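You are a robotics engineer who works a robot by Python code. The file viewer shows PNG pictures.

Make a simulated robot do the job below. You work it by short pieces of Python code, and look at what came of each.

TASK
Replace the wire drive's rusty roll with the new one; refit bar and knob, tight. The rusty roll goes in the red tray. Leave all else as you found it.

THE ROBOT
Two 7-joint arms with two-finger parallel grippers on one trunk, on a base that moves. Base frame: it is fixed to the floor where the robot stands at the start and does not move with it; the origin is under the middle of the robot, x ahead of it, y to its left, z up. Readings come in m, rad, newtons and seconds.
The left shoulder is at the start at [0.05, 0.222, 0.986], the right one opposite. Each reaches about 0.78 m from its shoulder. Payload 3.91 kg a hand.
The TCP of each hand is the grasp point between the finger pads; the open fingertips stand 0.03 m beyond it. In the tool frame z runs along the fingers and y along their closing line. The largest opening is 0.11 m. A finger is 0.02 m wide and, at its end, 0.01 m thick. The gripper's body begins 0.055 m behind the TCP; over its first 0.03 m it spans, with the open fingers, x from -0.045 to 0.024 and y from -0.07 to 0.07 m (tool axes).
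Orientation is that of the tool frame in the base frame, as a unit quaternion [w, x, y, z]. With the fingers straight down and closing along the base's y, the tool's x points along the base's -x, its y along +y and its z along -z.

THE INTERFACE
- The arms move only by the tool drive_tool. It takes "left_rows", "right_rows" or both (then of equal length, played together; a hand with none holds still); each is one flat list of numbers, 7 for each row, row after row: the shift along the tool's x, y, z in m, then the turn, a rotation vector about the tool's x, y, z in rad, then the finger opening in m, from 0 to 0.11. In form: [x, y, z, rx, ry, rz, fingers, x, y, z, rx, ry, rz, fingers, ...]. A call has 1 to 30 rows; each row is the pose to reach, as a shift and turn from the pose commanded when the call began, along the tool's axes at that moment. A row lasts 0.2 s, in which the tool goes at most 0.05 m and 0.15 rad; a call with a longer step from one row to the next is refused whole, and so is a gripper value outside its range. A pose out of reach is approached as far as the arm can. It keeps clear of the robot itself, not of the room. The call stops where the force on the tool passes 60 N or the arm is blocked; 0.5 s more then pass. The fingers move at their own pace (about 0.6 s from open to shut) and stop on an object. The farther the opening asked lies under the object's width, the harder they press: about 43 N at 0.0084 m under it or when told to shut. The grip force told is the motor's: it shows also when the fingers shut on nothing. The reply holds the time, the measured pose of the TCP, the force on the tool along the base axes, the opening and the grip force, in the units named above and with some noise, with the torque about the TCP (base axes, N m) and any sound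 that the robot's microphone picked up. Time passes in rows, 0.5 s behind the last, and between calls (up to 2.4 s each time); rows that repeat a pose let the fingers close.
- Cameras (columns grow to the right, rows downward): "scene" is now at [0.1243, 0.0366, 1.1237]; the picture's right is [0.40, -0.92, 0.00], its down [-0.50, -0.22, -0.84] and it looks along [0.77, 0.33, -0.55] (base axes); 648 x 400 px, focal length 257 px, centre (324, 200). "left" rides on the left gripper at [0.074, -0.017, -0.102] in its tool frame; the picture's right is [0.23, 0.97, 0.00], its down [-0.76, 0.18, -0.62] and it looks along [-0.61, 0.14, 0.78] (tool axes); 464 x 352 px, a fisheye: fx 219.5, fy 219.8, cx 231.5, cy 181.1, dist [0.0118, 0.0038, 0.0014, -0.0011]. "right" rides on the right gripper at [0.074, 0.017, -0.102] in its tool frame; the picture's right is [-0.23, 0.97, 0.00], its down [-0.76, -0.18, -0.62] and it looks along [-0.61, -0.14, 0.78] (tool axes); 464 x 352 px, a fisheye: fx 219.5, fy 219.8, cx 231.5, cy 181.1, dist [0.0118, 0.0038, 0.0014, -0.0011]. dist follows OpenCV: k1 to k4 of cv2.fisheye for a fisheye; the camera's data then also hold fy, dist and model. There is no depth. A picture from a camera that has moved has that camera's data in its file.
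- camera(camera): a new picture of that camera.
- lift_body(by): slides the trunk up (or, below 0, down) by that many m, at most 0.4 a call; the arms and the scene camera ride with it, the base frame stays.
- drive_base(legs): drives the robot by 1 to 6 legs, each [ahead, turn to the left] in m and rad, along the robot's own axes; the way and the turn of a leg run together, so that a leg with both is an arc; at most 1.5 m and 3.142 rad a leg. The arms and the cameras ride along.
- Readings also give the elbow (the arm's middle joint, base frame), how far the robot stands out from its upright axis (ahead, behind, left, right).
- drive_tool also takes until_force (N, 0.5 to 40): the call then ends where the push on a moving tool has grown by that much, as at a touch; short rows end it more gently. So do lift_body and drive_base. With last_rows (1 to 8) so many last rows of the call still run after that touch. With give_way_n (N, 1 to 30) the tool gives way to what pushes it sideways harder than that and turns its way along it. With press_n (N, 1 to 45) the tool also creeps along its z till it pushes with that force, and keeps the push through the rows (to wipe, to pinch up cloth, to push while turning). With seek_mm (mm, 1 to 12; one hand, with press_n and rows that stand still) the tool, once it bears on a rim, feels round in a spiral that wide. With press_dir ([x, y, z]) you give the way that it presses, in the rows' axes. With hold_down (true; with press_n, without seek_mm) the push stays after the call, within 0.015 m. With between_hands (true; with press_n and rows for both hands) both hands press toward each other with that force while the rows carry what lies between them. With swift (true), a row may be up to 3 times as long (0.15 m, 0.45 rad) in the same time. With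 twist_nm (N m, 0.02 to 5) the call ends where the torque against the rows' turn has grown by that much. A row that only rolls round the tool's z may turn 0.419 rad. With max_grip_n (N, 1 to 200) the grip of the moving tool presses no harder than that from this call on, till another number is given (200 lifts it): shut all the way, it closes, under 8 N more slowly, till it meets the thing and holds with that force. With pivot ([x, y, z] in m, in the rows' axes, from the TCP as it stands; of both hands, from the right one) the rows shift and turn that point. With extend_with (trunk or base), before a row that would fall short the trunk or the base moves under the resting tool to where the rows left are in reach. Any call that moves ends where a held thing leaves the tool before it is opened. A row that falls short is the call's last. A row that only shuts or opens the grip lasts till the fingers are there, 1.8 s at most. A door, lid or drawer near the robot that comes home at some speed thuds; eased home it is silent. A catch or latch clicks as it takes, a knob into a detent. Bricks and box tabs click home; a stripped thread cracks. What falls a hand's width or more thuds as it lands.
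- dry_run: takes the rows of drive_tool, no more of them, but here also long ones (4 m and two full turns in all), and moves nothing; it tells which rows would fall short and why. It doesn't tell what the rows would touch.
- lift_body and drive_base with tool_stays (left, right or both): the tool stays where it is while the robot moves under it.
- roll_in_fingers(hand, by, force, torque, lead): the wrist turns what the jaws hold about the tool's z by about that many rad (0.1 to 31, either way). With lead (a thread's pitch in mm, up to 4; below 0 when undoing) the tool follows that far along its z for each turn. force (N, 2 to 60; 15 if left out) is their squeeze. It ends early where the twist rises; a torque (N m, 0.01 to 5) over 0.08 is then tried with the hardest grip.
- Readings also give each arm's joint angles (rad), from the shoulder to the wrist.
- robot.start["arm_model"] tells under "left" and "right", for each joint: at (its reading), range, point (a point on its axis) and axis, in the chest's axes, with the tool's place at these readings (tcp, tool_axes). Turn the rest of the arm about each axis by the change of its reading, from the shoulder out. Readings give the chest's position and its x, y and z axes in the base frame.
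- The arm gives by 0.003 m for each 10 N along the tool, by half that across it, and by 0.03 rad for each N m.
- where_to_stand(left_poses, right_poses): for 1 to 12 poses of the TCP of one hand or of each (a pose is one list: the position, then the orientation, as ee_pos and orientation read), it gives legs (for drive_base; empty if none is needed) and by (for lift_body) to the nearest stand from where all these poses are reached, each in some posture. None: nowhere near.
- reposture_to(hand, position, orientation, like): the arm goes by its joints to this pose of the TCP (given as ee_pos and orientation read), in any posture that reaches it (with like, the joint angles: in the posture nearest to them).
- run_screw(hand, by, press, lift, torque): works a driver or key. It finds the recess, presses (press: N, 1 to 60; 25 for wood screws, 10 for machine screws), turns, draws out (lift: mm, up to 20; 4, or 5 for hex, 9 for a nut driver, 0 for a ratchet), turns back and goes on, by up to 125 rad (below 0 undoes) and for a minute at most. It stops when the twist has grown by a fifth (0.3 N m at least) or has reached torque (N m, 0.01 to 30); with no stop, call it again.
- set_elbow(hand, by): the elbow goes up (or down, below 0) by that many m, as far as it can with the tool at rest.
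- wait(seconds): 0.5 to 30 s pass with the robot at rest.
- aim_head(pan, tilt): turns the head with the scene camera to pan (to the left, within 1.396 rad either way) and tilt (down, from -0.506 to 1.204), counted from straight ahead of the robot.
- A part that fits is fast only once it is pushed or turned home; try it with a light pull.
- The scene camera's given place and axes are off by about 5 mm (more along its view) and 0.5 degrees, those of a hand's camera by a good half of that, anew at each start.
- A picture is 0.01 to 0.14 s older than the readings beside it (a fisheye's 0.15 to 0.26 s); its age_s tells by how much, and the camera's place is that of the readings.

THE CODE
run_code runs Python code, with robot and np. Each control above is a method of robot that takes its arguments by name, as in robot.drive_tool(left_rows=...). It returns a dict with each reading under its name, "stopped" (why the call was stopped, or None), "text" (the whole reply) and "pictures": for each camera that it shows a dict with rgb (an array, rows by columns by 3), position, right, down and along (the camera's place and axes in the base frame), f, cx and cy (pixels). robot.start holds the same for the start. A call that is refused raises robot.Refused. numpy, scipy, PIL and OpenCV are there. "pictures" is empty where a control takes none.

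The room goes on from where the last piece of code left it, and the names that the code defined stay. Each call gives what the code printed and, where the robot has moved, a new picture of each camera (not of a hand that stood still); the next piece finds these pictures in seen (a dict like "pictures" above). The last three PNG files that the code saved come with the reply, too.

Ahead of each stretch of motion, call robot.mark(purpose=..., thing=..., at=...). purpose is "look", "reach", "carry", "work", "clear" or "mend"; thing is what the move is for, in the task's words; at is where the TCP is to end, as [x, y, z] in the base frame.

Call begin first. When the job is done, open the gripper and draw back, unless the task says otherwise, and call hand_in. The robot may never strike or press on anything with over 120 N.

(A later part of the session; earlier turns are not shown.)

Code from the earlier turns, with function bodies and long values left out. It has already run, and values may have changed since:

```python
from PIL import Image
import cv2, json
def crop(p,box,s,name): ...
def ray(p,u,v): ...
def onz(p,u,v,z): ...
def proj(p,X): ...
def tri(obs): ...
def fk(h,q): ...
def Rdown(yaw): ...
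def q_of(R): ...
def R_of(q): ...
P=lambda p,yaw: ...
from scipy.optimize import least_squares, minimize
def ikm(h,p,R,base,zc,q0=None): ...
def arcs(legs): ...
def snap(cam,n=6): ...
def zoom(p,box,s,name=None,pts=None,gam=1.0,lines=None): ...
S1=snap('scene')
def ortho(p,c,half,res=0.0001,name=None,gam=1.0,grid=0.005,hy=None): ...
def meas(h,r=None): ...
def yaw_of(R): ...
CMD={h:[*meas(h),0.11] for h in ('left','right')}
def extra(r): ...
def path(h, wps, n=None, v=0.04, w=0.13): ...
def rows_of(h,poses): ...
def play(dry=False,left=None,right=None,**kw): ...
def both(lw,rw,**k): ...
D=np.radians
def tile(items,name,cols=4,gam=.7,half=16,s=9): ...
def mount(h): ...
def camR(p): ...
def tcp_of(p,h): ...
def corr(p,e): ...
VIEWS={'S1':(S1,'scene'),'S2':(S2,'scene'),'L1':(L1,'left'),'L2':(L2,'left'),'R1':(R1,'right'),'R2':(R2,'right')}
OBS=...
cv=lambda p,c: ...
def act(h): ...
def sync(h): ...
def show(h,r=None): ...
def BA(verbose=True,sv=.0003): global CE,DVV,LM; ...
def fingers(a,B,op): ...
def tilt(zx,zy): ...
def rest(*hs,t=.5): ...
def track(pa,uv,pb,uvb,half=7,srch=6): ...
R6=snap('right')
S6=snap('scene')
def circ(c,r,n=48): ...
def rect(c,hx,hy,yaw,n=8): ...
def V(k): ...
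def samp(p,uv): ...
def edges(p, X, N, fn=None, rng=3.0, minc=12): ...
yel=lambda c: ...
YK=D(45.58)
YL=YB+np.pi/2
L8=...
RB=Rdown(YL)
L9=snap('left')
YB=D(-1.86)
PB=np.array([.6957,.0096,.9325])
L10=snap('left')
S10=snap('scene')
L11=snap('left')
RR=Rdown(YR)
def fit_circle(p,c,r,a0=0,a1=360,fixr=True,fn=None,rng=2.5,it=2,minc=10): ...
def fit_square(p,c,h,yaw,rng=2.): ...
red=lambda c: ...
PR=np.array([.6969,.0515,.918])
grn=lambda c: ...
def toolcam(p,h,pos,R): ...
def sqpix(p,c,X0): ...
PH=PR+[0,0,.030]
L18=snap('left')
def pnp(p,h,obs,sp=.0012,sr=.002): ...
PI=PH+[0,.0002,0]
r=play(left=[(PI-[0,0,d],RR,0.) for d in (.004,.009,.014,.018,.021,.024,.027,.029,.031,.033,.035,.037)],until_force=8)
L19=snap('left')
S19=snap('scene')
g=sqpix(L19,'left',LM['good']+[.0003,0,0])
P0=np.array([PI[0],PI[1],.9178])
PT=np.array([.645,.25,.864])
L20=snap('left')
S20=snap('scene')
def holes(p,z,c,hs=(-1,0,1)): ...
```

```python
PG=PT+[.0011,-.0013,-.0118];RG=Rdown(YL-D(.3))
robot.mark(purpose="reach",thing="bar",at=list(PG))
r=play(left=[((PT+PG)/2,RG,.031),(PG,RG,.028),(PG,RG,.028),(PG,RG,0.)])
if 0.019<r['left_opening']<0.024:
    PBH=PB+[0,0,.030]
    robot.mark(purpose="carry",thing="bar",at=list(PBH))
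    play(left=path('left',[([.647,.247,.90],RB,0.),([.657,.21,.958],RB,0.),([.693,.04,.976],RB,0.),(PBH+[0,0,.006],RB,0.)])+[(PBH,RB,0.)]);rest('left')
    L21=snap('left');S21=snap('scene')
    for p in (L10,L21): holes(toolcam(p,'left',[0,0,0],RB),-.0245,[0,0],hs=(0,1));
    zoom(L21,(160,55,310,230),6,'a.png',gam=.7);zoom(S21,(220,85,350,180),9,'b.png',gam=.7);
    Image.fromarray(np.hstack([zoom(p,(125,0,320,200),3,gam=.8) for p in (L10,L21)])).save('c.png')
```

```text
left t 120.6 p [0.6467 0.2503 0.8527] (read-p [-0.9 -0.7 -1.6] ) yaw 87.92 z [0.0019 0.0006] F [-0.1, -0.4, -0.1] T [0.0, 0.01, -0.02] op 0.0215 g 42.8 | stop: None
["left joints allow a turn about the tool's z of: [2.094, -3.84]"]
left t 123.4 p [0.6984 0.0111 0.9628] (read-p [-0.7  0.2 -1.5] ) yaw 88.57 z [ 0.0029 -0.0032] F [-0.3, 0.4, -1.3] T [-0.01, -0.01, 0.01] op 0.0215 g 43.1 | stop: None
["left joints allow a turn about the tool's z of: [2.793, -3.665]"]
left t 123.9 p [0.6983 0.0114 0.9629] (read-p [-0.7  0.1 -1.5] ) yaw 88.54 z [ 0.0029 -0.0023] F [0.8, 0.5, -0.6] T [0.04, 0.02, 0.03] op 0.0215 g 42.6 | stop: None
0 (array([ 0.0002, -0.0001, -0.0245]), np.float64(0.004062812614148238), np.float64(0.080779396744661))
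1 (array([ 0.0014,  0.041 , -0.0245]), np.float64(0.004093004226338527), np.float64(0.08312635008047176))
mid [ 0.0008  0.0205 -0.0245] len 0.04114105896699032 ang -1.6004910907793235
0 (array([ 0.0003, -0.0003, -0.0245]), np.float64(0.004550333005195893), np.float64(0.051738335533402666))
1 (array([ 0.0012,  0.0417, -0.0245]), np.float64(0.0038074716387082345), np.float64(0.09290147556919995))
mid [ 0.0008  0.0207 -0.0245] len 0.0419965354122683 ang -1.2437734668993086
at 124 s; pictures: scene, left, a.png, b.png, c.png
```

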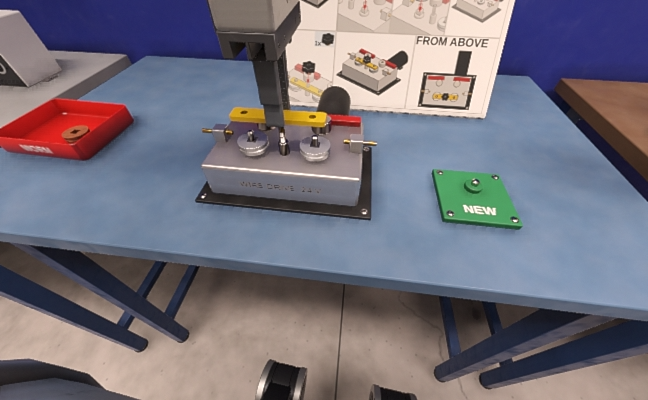

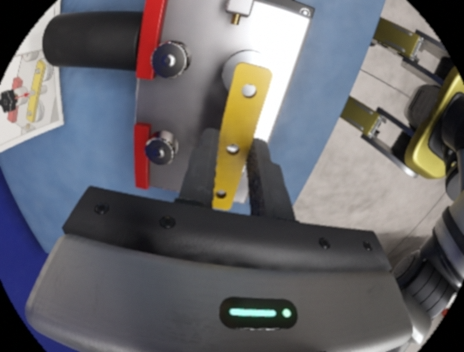

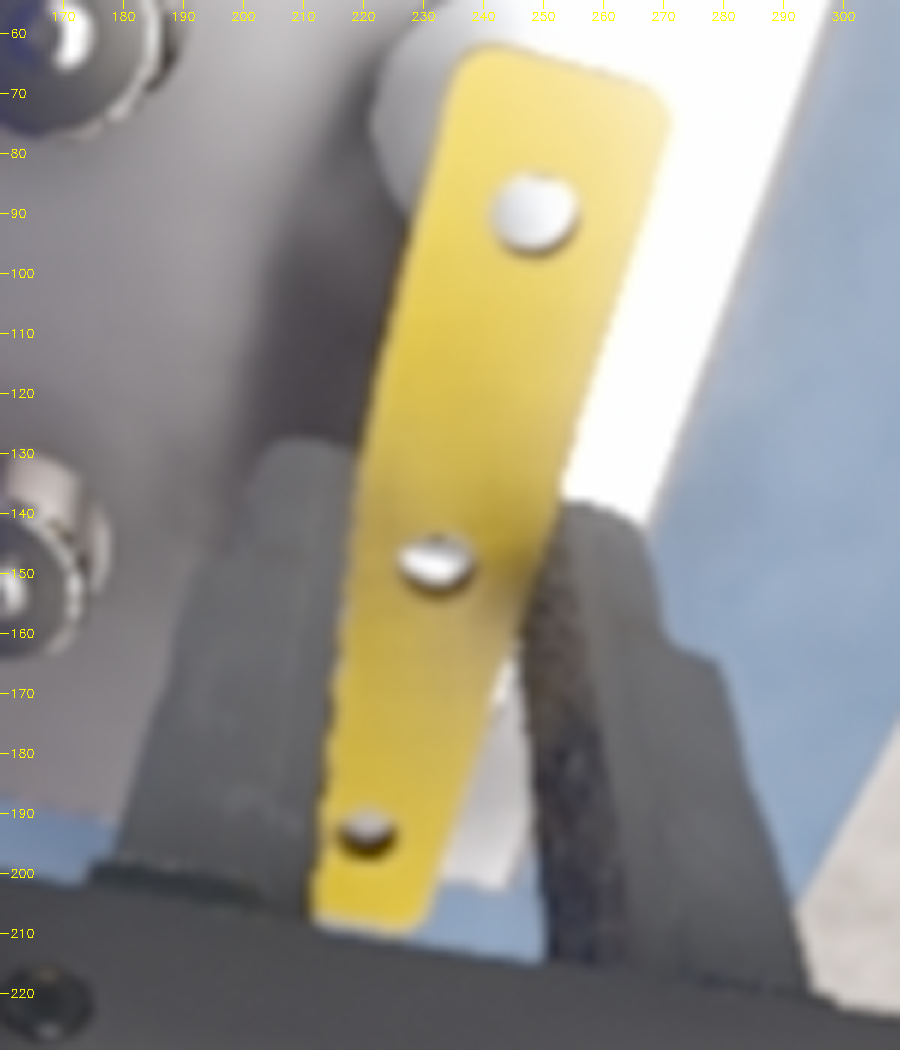

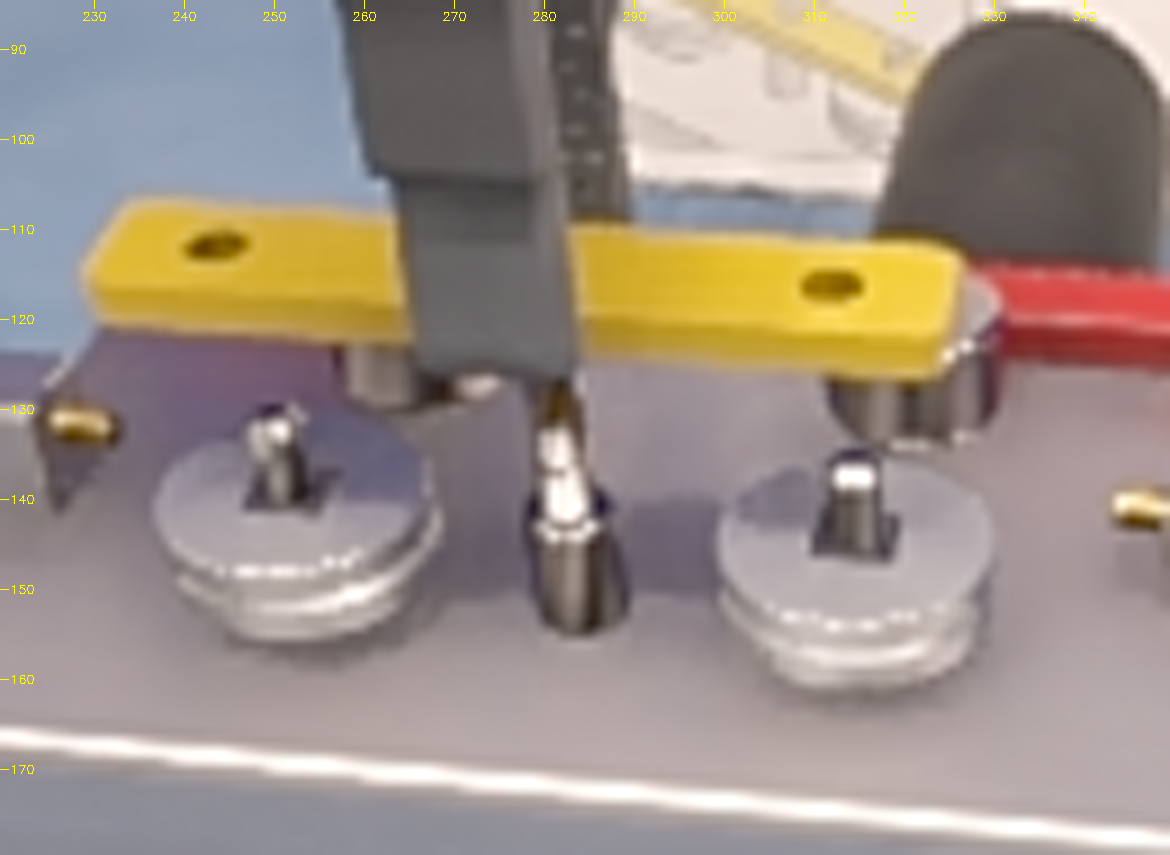

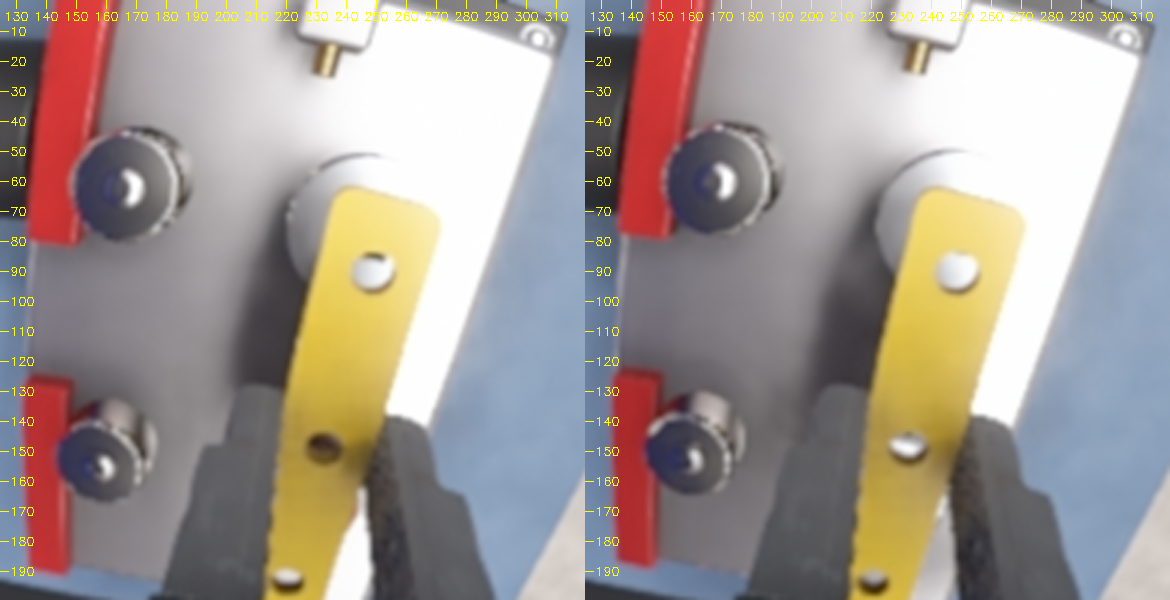

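```python
def otrack(pref,X,pnew,half=.007,srch=.004,res=.0001):
    A=ortho(pref,X,half,res,grid=0).astype(np.float32);Bm=ortho(pnew,X,half+srch,res,grid=0).astype(np.float32)
    m=cv2.matchTemplate(Bm,A,cv2.TM_CCOEFF_NORMED);_,mx,_,l=cv2.minMaxLoc(m)
    Y=np.array(X)+[srch-l[1]*res,srch-l[0]*res,0];return tuple(proj(pnew,Y)[0]),mx,(Y-X)[:2]*1000
print(tri([(V('L8'),168,61),(V('S1'),321,118.7),(V('R2'),241,178),(V('R6'),155,156.5)]))
print(tri([(V('L8'),151.5,79.5),(V('R2'),269,176),(V('L1'),187,141)]))
print(tri([(V('L8'),231,26),(V('S1'),343.5,141),(V('L1'),148,103.5),(V('R1'),353.5,122.3)]))
zoom(L8,(125,0,320,200),5,'a.png',gam=.8);
```

```text
(array([ 0.7564, -0.0344,  0.8992]), [array([ 0.4, -0.7]), array([ 0.1, -0.3]), array([ 0.1, -0.8]), array([-0.1,  0.7])])
(array([ 0.7727, -0.0137,  0.893 ]), [array([-1.6,  1.7]), array([-4.9, -3.7]), array([0.1, 3.7])])
(array([ 0.7134, -0.0682,  0.8936]), [array([-0.3,  0.1]), array([-0.4, -0.5]), array([-0.1, -0.2]), array([-0.4, -0.2])])
at 124 s; pictures: a.png
```

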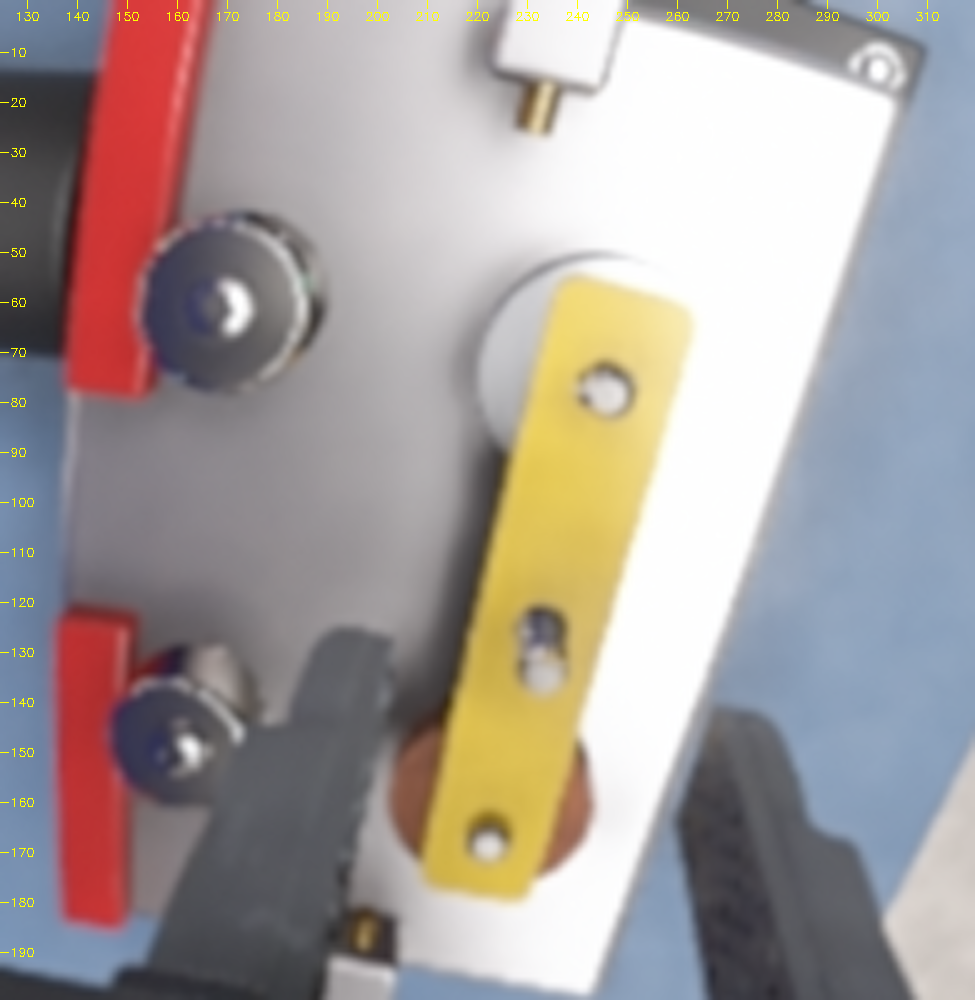

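```python
ref=V('L8')
FE={'f1':onz(ref,168,61,.8992),'f2':onz(ref,232,22,.8936),'f3':onz(ref,143,77,.893),'f4':onz(ref,143,124,.893),'f5':onz(ref,144,183,.893),'f6':onz(ref,241,195,.881),'f7':onz(ref,157,149,.8992)}
LM.update(FE)
PP={}
for nm,p,fs in (('L9',L9,['f1','f2','f3','f4','f7']),('L10',L10,list(FE)),('L21',L21,list(FE))):
    ob={}
    for n in fs:
        uv,mx,d=otrack(ref,FE[n],cv(p,'left'),half=.014 if n in('f1',) else .009);print(nm,n,round(mx,2),d)
        if mx>.85: ob[n]=uv
    if nm=='L9': ob['stud']=(233.5,162.3)
    PP[nm]=pnp(p,'left',ob)
for s,uvs in ((S10,((245.3,112.3),(314,117.3))),(S21,((243.6,111.6),(312,116.3)))):
    print([onz(cv(s,'scene'),*uv,.938) for uv in uvs],track(S1,(363.6,211.1),s,(363.6,211.1)),s['position'])
```

```text
L9 f1 0.93 [ 1.1 -0.3]
L9 f2 0.99 [1.5 0. ]
L9 f3 0.95 [ 0.6 -0.9]
L9 f4 0.94 [ 0.6 -1.8]
L9 f7 0.95 [ 1.2 -0.6]
pnp [0.6966 0.0097 0.9334] [-0.0024 -0.002 ] yaw 88.20 tip [0.6965 0.0097 0.9084] res [ 1.  -1.5 -0.2 -0.3 -0.6  0.7 -0.5  2.   1.  -3.9 -0.3  1.3]
L10 f1 0.97 [-0.2 -1.1]
L10 f2 0.99 [-0.9 -1.6]
L10 f3 0.99 [ 0.2 -0.8]
L10 f4 0.98 [ 0.2 -0.3]
L10 f5 0.99 [0.5 1.6]
L10 f6 0.95 [-1.6  2.1]
L10 f7 0.98 [0.1 0.6]
pnp [0.6967 0.0107 0.9604] [ 0.0047 -0.0012] yaw 88.31 tip [0.6968 0.0107 0.9354] res [-0.3  0.3  0.3  0.  -0.1  0.1 -0.3  1.2  0.1 -0.5  0.3 -1.3  0.  -0.3]
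L21 f1 0.97 [ 0.8 -0.5]
L21 f2 0.99 [ 0.8 -0.4]
L21 f3 0.99 [ 0.7 -0.5]
L21 f4 0.95 [ 0.7 -0.8]
L21 f5 0.99 [ 0.7 -0.5]
L21 f6 0.87 [1.1 0.7]
L21 f7 0.93 [ 0.8 -0.2]
pnp [0.6974 0.0118 0.9628] [ 0.0039 -0.0031] yaw 88.61 tip [0.6975 0.0117 0.9378] res [ 0.2  0.3  0.5  0.2 -0.3  0.1 -0.5  1.3 -0.8  0.1  1.5 -1.9 -0.3 -0.8]
[array([0.6975, 0.051 , 0.938 ]), array([ 0.694 , -0.0325,  0.938 ])] ((363.35, 211.225), 0.9134289622306824) [ 0.4233 -0.0711  1.1009]
[array([0.6977, 0.0532, 0.938 ]), array([ 0.6948, -0.0299,  0.938 ])] ((363.6, 210.975), 0.9537506103515625) [ 0.4234 -0.0709  1.1002]
at 124 s; pictures: none, as the robot has not moved
```

```python
def barpose(p):
    ob={}
    for n in FE:
        uv,mx,d=otrack(ref,FE[n],cv(p,'left'),half=.014 if n in('f1',) else .009)
        if mx>.9: ob[n]=uv
    return pnp(p,'left',ob)
P1=PBH+[-.0012,-.0019,-.006];RB2=tilt(-.002,.0015)@Rdown(YL-D(.35))
robot.mark(purpose="carry",thing="bar",at=[P1[0],P1[1],.9325])
play(left=[(PBH+[-.0008,-.0013,-.003],RB2,0.),(P1,RB2,0.)]);rest('left')
L22=snap('left');S22=snap('scene');a,B=barpose(L22)
zoom(S22,(220,85,350,180),9,'b.png',gam=.7);
```

```text
left t 124.6 p [0.6967 0.0087 0.9575] (read-p [-1.4  0.2 -0.9] ) yaw 87.90 z [ 0.0034 -0.0034] F [-0.5, 0.1, -1.5] T [0.0, 0.02, 0.03] op 0.0215 g 43.2 | stop: None
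["left joints allow a turn about the tool's z of: [2.793, -3.665]"]
left t 125.1 p [0.6967 0.0087 0.9576] (read-p [-1.3  0.3 -0.8] ) yaw 87.94 z [ 0.0031 -0.0042] F [-0.9, -0.3, -1.7] T [-0.02, -0.02, 0.01] op 0.0215 g 43.2 | stop: None
pnp [0.6959 0.0093 0.9576] [ 0.003  -0.0044] yaw 88.01 tip [0.6959 0.0092 0.9326] res [-0.1 -0.1  0.2 -0.3 -0.2  0.8 -0.4  1.1  0.7 -1.7]
at 125 s; pictures: scene, left, b.png
```

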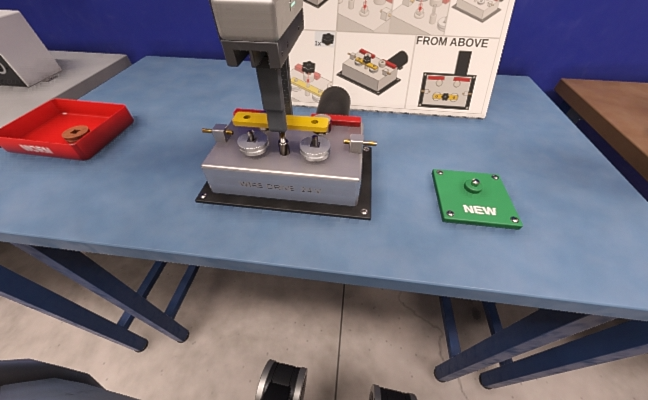

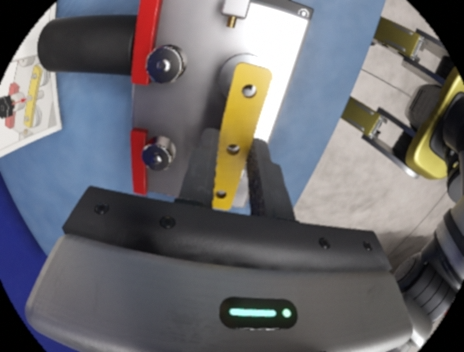

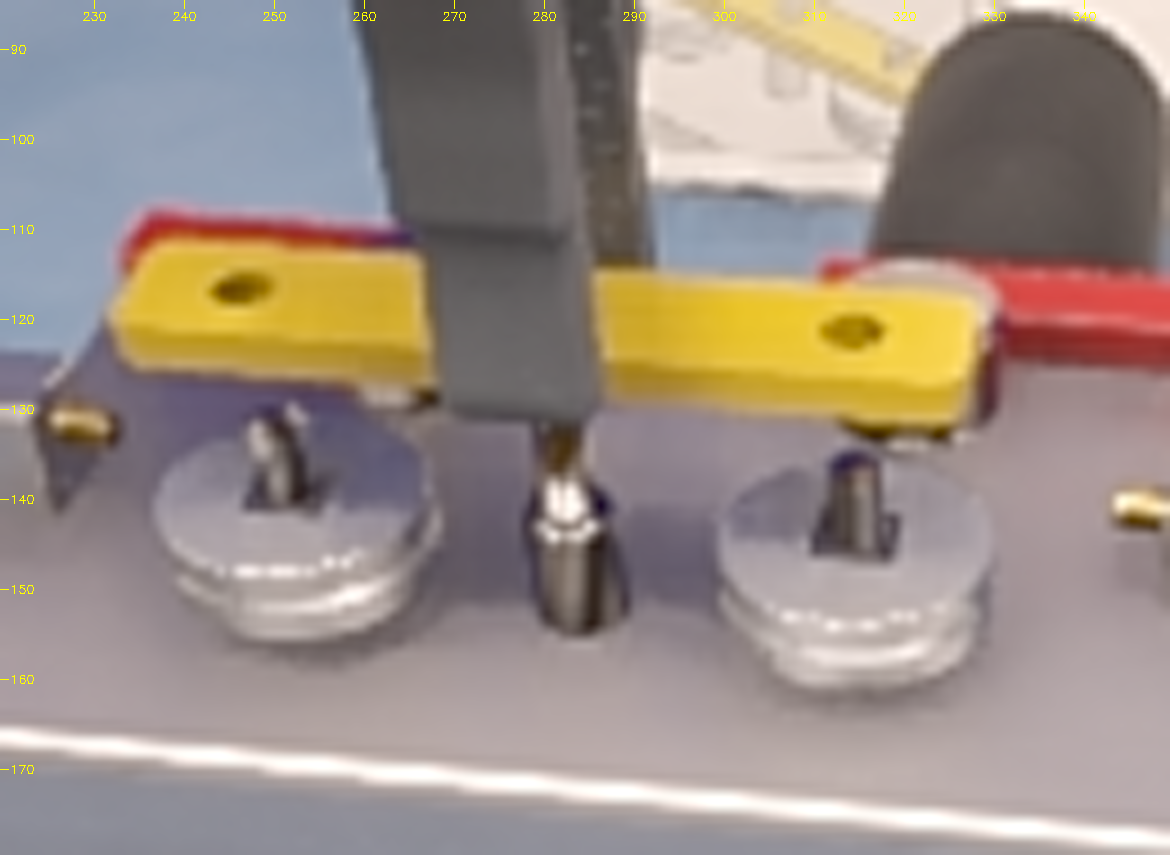

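```python
P2=P1+[.0002,.0004,0];RB3=tilt(-.002,.0015)@Rdown(YL-D(.25))
robot.mark(purpose="carry",thing="bar",at=[P2[0],P2[1],.9325])
r=play(left=[(P2-[0,0,d],RB3,0.) for d in (.002,.004,.006,.009,.012,.015,.018,.021,.023,.025,.027,.029,.031)],until_force=7)
print(r['left_ee_pos'])
L23=snap('left');S23=snap('scene');a,B=barpose(L23)
zoom(L23,(160,55,310,230),6,'a.png',gam=.7);zoom(S23,(220,95,350,180),9,'b.png',gam=.7);
```

```text
left t 128.4 p [0.6969 0.0088 0.9331] (read-p [-1.5 -0.4 -2.3] ) yaw 88.00 z [ 0.0036 -0.0036] F [0.3, 0.4, 0.9] T [0.03, -0.01, 0.01] op 0.0215 g 42.9 | stop: stopped in row 13 (left hand): the force on the tool changed by as much as was asked; the commanded pose now lies on the row's line, as far along as the tool got
["left joints allow a turn about the tool's z of: [2.793, -3.665]", "stopped in row 13 (left hand): the force on the tool changed by as much as was asked; the commanded pose now lies on the row's line, as far along as the tool got"]
[0.6954, 0.0084, 0.9308]
pnp [0.6958 0.009  0.9329] [ 0.0038 -0.004 ] yaw 88.08 tip [0.6959 0.0089 0.9079] res [ 0.5 -0.4  0.  -0.3 -0.3  1.1 -0.9  2.4  0.8 -4.2]
at 128 s; pictures: scene, left, a.png, b.png
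```

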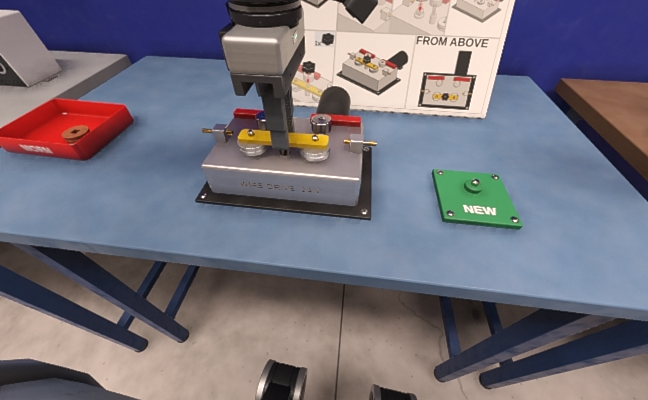

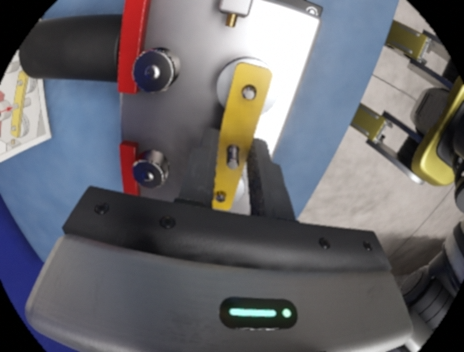

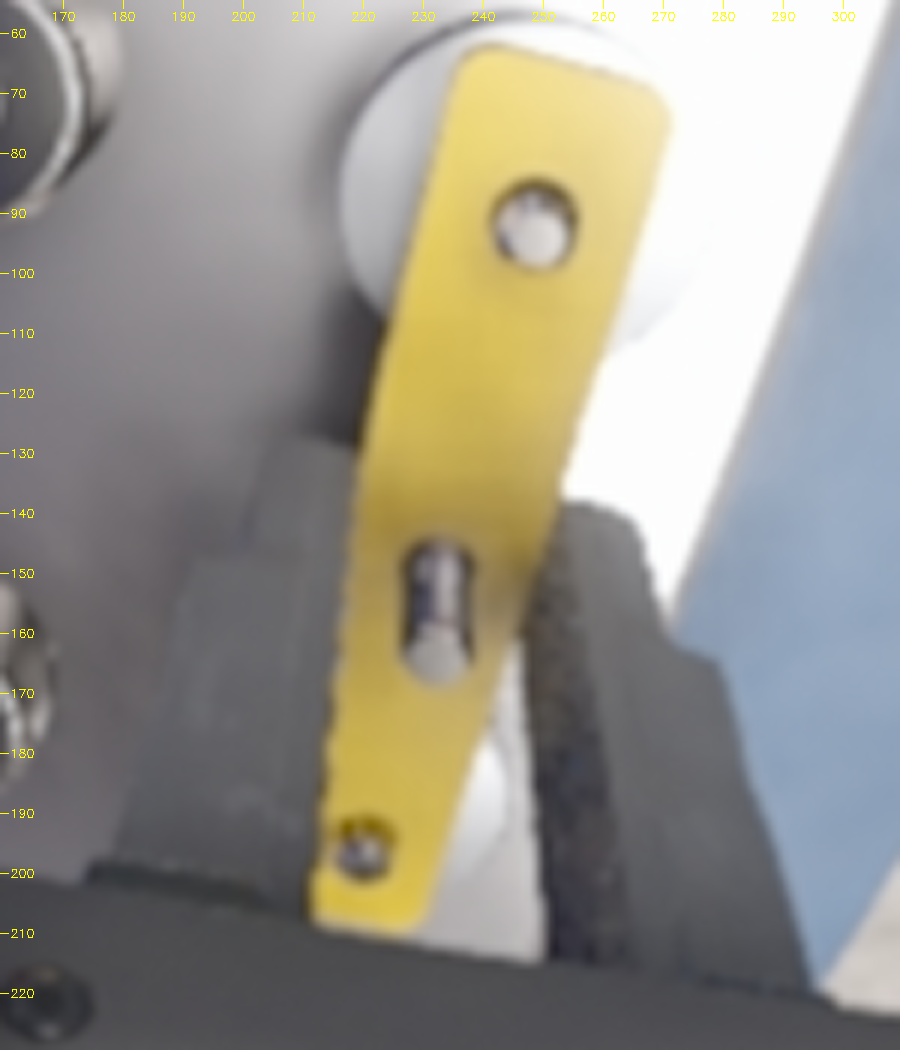

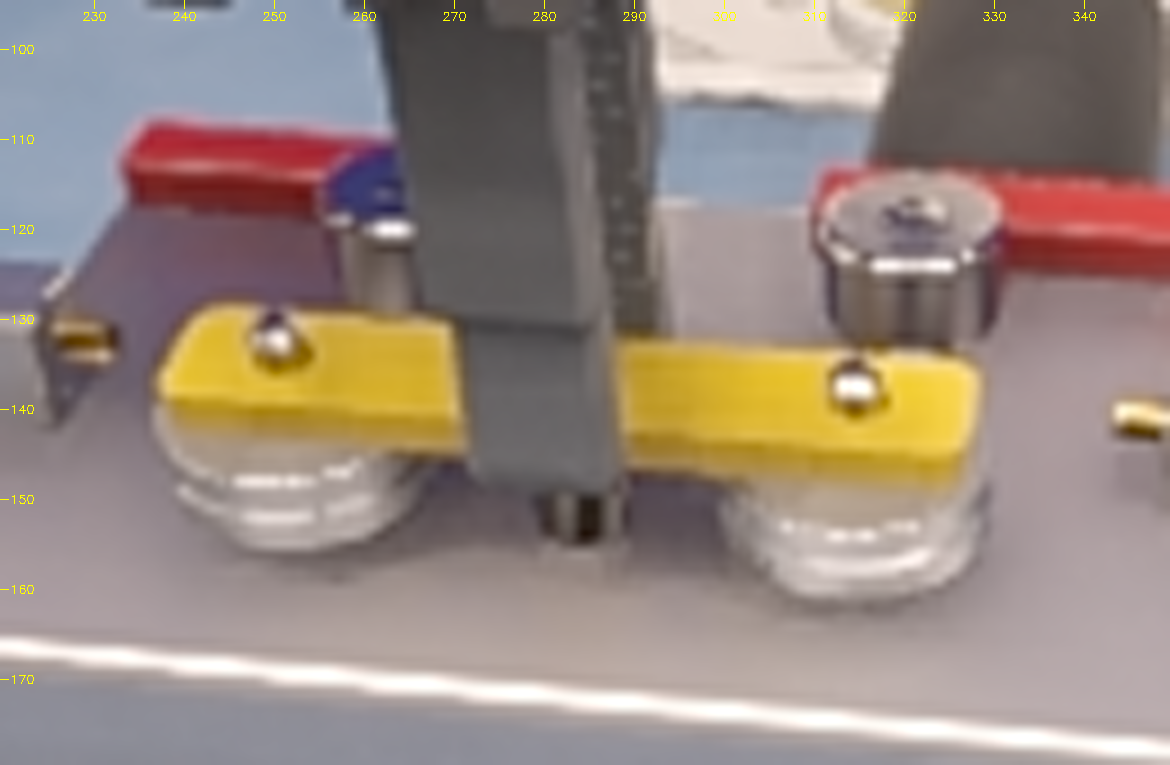

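```python
P0=np.array([P2[0],P2[1],.932]);CMD['left']=[P0.copy(),RB3,0.]
robot.mark(purpose="clear",thing="bar",at=[.66,.27,1.0])
play(left=[(P0,RB3,.036),(P0+[0,0,.01],RB3,.04),(P0+[0,0,.035],RB3,.045)])
KH=np.array([.6964,.0098,.969]);RK=Rdown(YK)
pl=both([([.69,.07,.995],Rdown(D(75)),.05),([.665,.25,1.0],Rdown(D(25)),.06),([.66,.27,1.0],Rdown(D(5)),.06)],[([.696,-.05,.995],Rdown(D(42)),0.),(KH+[0,0,.012],RK,0.)])
pl['left']+=[pl['left'][-1]]*2;pl['right']+=[(KH+[0,0,.004],RK,0.),(KH,RK,0.)]
print([round(float(a[0][1]-b[0][1]),2) for a,b in zip(pl['left'],pl['right'])])
t=robot.dry_run(left_rows=rows_of('left',pl['left']),right_rows=rows_of('right',pl['right']))['text'];print(t)
if 'every row' in t:
    robot.mark(purpose="carry",thing="knob",at=list(KH))
    play(**pl);rest('right')
    R24=snap('right');S24=snap('scene');L24=snap('left')
    zoom(R24,(170,85,310,215),8,'a.png',gam=.7);zoom(S24,(235,85,335,160),11,'b.png',gam=.7);
```

```text
left t 129.6 p [0.6959 0.0083 0.9652] (read-p [-0.5  0.7 -0.3] ) yaw 87.94 z [ 0.0011 -0.0033] F [-0.4, 0.3, 0.2] T [0.02, 0.0, -0.02] op 0.0444 g 0.1 | stop: None
["left joints allow a turn about the tool's z of: [2.793, -3.665]"]
[0.48, 0.47, 0.46, 0.46, 0.45, 0.44, 0.43, 0.42, 0.41, 0.39, 0.37, 0.35, 0.32, 0.29, 0.27, 0.26, 0.26, 0.26]
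every row is in reach
left t 133.4 p [0.6598 0.2724 0.9987] (read-p [-0.3 -1.3 -0.3] ) yaw 5.32 z [ 0.0028 -0.0031] F [0.0, 0.4, 0.4] T [-0.01, 0.01, -0.01] op 0.0607 g 0.2 | stop: None
right t 133.4 p [0.6983 0.0105 0.9696] (read-p [ 0.  -0.  -1.1] ) yaw 45.27 z [-0.0044  0.0067] F [-0.5, 0.4, 0.0] T [0.0, -0.01, -0.01] op 0.0368 g 41.4 | stop: None
["left joints allow a turn about the tool's z of: [0.524, -5.411]", "right joints allow a turn about the tool's z of: [5.061, -0.349]"]
right t 133.9 p [0.6982 0.0104 0.9698] (read-p [ 0.1 -0.  -1.1] ) yaw 45.25 z [-0.0048  0.0069] F [-0.2, 0.6, -0.9] T [0.02, 0.02, 0.0] op 0.0368 g 41.6 | stop: None
at 134 s; pictures: scene, right, left, a.png, b.png
```

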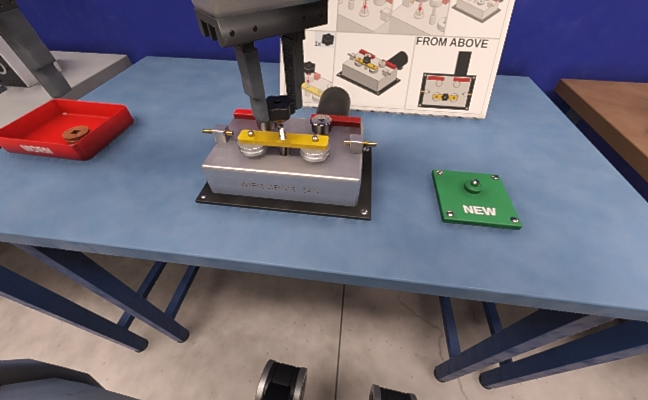

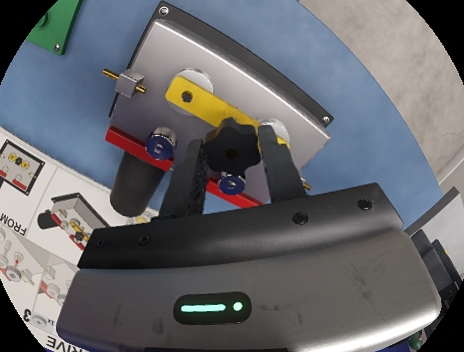

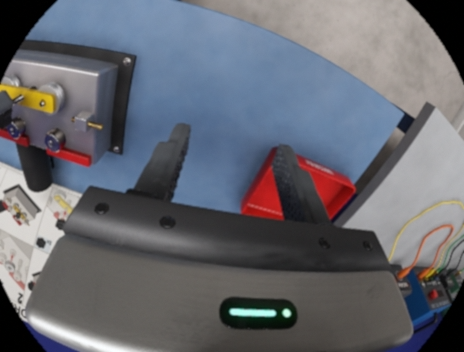

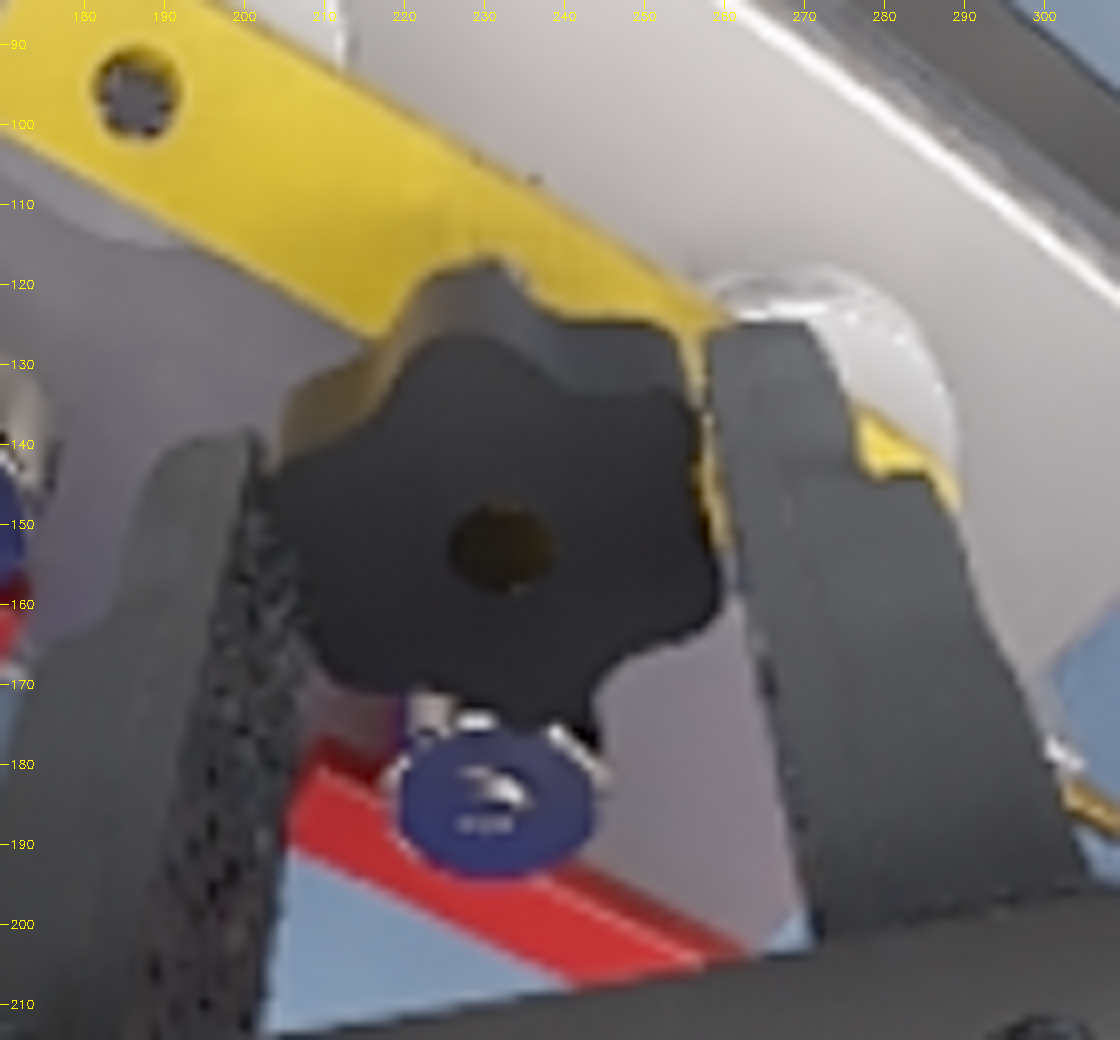

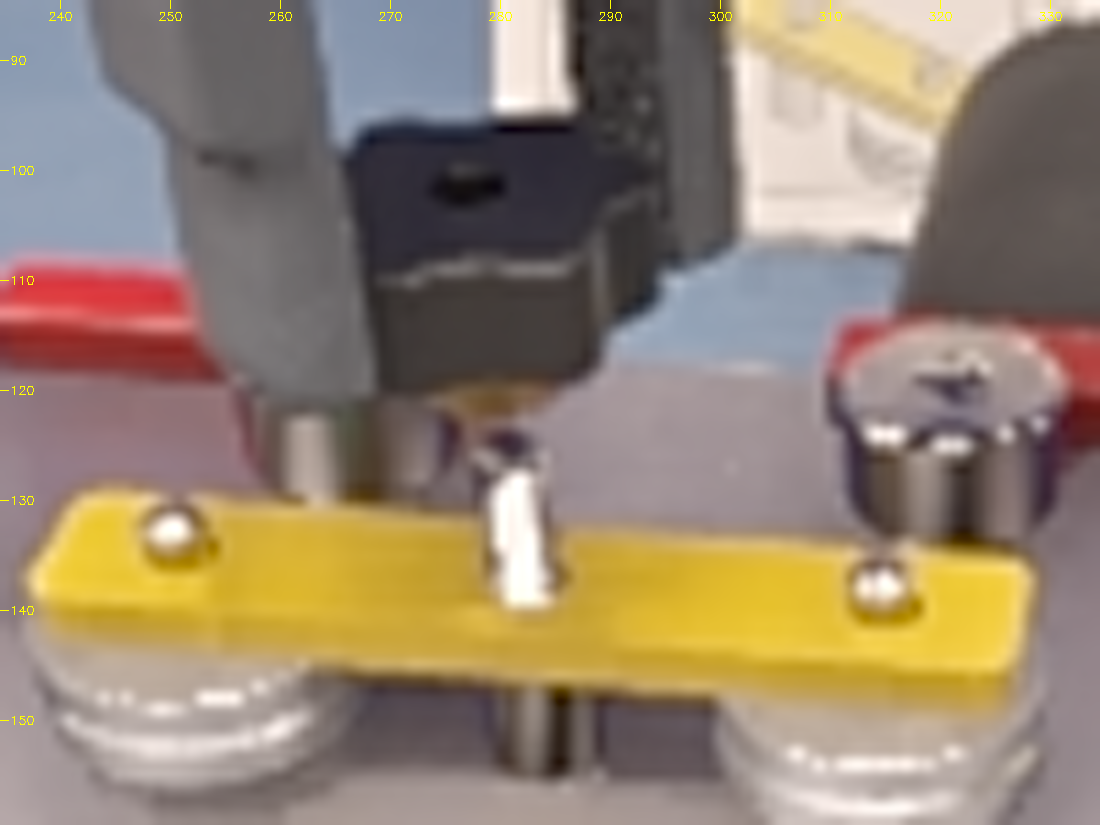

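```python
refR=V('R6')
GE={'g1':onz(refR,155,156.5,.8992),'g2':onz(refR,231,195,.8992),'g3':onz(refR,102,80,.8936),'g4':onz(refR,104,142,.893),'g5':onz(refR,160.6,10.6,.828),'g6':onz(refR,330.2,126.7,.8289),'g7':onz(refR,49.9,49.3,.831),'g8':onz(refR,184.6,104.8,.910),'g9':onz(refR,134,98,.8936)}
LM.update(GE)
def knobpose(p):
    ob={}
    for n in GE:
        uv,mx,d=otrack(refR,GE[n],cv(p,'right'),half=.014 if n in('g1','g2') else .008);print(n,round(mx,2),d,end='; ')
        if mx>.8: ob[n]=uv
    return pnp(p,'right',ob)
a0,B0=tcp_of(corr(R6,DVV['R6']),'right');print('ref',a0,B0[:2,2],a0+B0@[0,0,.035])
a,B=knobpose(R24);print(a+B@[0,0,.035])
for s,uv,z in ((S6,(279.2,114.3),a0[2]),(S24,(277,101.5),a[2])): print(onz(cv(s,'scene'),*uv,z-.0168))
print(track(R6,(231.8,153),R24,(231.8,153),half=9))
```

```text
ref [0.6972 0.0099 0.9556] [-0.0008  0.0047] [0.6972 0.01   0.9206]
g1 0.73 [-1.1 -0.8]; g2 0.68 [-1.1 -1.4]; g3 0.93 [-1.  -0.2]; g4 0.99 [-1.3 -0.5]; g5 0.94 [-0.6 -0.4]; g6 0.96 [-0.5 -1.6]; g7 0.89 [-1.1  0.1]; g8 0.93 [-0.8 -1.2]; g9 0.88 [-1.  -0.6]; pnp [0.6986 0.0114 0.971 ] [-0.0043  0.0063] yaw 45.27 tip [0.6985 0.0116 0.946 ] res [-0.7 -0.3 -0.  -0.4 -0.5  0.1 -0.1  0.   0.1  0.2  1.3  0.5 -0.2 -0. ]
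[0.6984 0.0116 0.936 ]
[0.6954 0.0093 0.9388]
[0.6964 0.0101 0.9542]
((231.675, 153.25), 0.9648821949958801)
at 134 s; pictures: none, as the robot has not moved
```

```python
K1=KH+[-.0011,-.0011,-.0055];RK1=tilt(.002,-.002)@RK
robot.mark(purpose="carry",thing="knob",at=[K1[0],K1[1],.949])
play(right=[(KH+[-.0007,-.0007,-.003],RK1,0.),(K1,RK1,0.)]);rest('right')
R25=snap('right');S25=snap('scene');a,B=knobpose(R25);print(a+B@[0,0,.035])
zoom(S25,(235,85,335,160),11,'b.png',gam=.7);
```

```text
right t 134.6 p [0.6978 0.0103 0.9655] (read-p [-1.1 -0.2 -1.6] ) yaw 45.41 z [-0.0033  0.006 ] F [-0.7, 0.3, -0.7] T [0.01, 0.0, -0.01] op 0.0368 g 41.3 | stop: None
["right joints allow a turn about the tool's z of: [5.061, -0.349]"]
right t 135.1 p [0.6978 0.0103 0.9657] (read-p [-0.9 -0.2 -1.7] ) yaw 45.38 z [-0.0037  0.0058] F [-0.5, 0.4, 0.2] T [0.01, 0.0, -0.01] op 0.0368 g 41.4 | stop: None
g1 0.69 [0.4 0.7]; g2 0.78 [0.3 0.3]; g3 0.95 [0.5 1. ]; g4 0.98 [0.5 0.1]; g5 0.95 [ 0.5 -0.1]; g6 0.93 [-0.1 -0.4]; g7 0.92 [ 0.9 -0.2]; g8 0.92 [ 0.3 -0.2]; g9 0.94 [0.4 0.1]; pnp [0.6975 0.0102 0.966 ] [-0.0038  0.0067] yaw 45.26 tip [0.6974 0.0104 0.941 ] res [-3.2 -1.5  0.5 -0.1 -0.1  0.3 -0.4  0.4  0.8 -0.   0.9  0.6 -0.   0.1]
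[0.6974 0.0104 0.931 ]
at 135 s; pictures: scene, right, b.png
```

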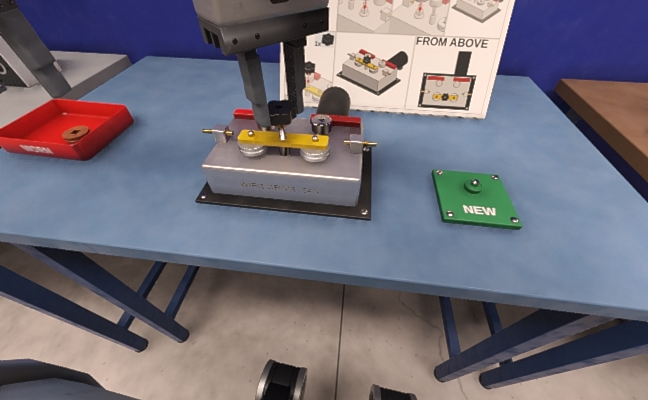

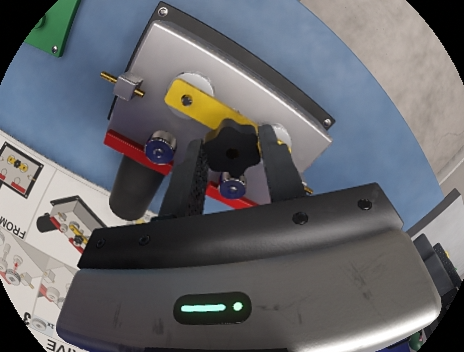

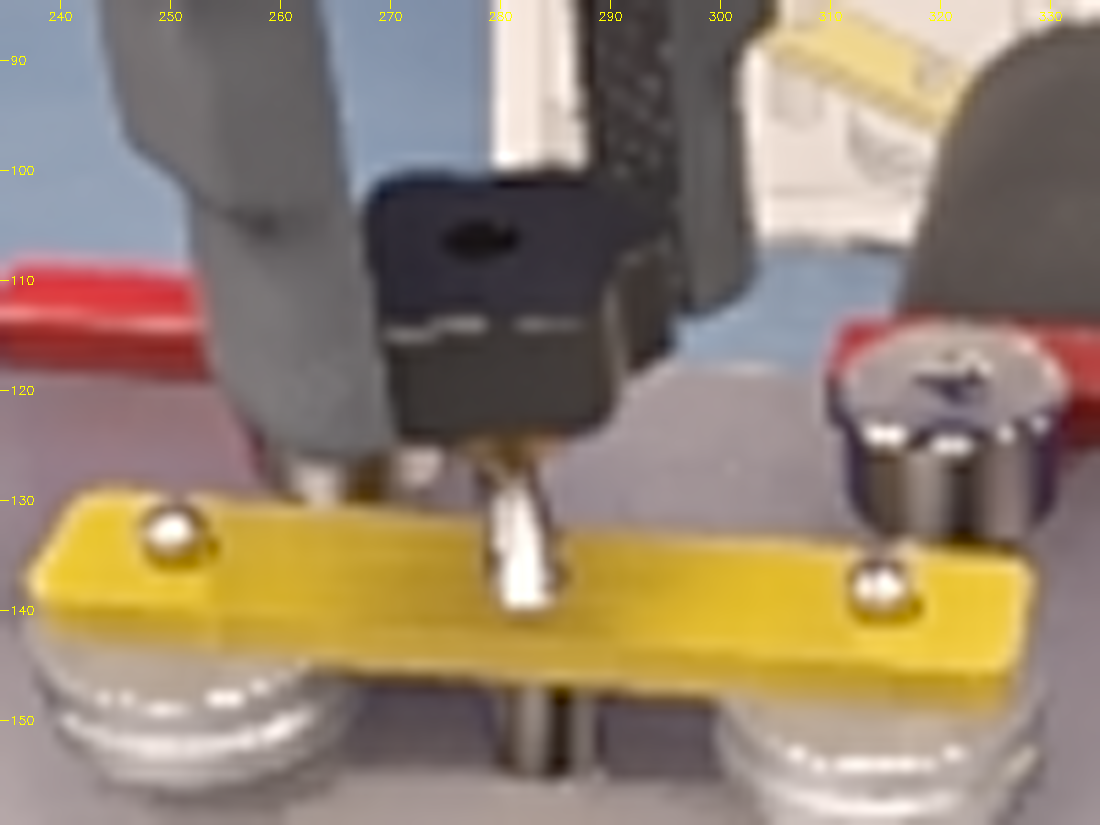

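```python
K2=K1+[-.0002,-.0003,0]
robot.mark(purpose="carry",thing="knob",at=[K2[0],K2[1],.949])
r=play(right=[(K2-[0,0,d],RK1,0.) for d in (.002,.004,.006,.009,.012,.014,.016,.018,.020,.022)],until_force=5)
print(r['right_ee_pos'])
R26=snap('right');S26=snap('scene');a,B=knobpose(R26)
zoom(R26,(170,85,310,215),8,'a.png',gam=.7);zoom(S26,(235,90,335,165),11,'b.png',gam=.7);
```

```text
right t 137.5 p [0.696  0.0102 0.9497] (read-p [-1.2  0.8  1. ] ) yaw 45.27 z [-0.0027  0.0027] F [0.2, -0.1, -0.5] T [0.06, -0.03, 0.01] op 0.0368 g 41.6 | stop: stopped in row 9 (right hand): the force on the tool changed by as much as was asked; the commanded pose now lies on the row's line, as far along as the tool got
["right joints allow a turn about the tool's z of: [5.236, -0.349]", "stopped in row 9 (right hand): the force on the tool changed by as much as was asked; the commanded pose now lies on the row's line, as far along as the tool got"]
[0.6948, 0.011, 0.9507]
g1 0.83 [-1.6  0.3]; g2 0.7 [-1.6 -0.6]; g3 0.92 [-1.3  0.7]; g4 0.99 [-1.8  0.5]; g5 0.94 [-0.7  0.4]; g6 0.92 [-0.8 -1.2]; g7 0.94 [-1.2  1. ]; g8 0.94 [-1.2 -0.3]; g9 0.92 [-1.3  0.3]; pnp [0.6966 0.0103 0.9512] [-0.0024  0.0028] yaw 45.24 tip [0.6966 0.0104 0.9262] res [-1.1 -1.  -0.5 -0.  -0.1 -0.  -0.3  0.   0.3  0.1  0.3  0.2  1.2  0.7
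  0.   0. ]
at 138 s; pictures: scene, right, a.png, b.png
```

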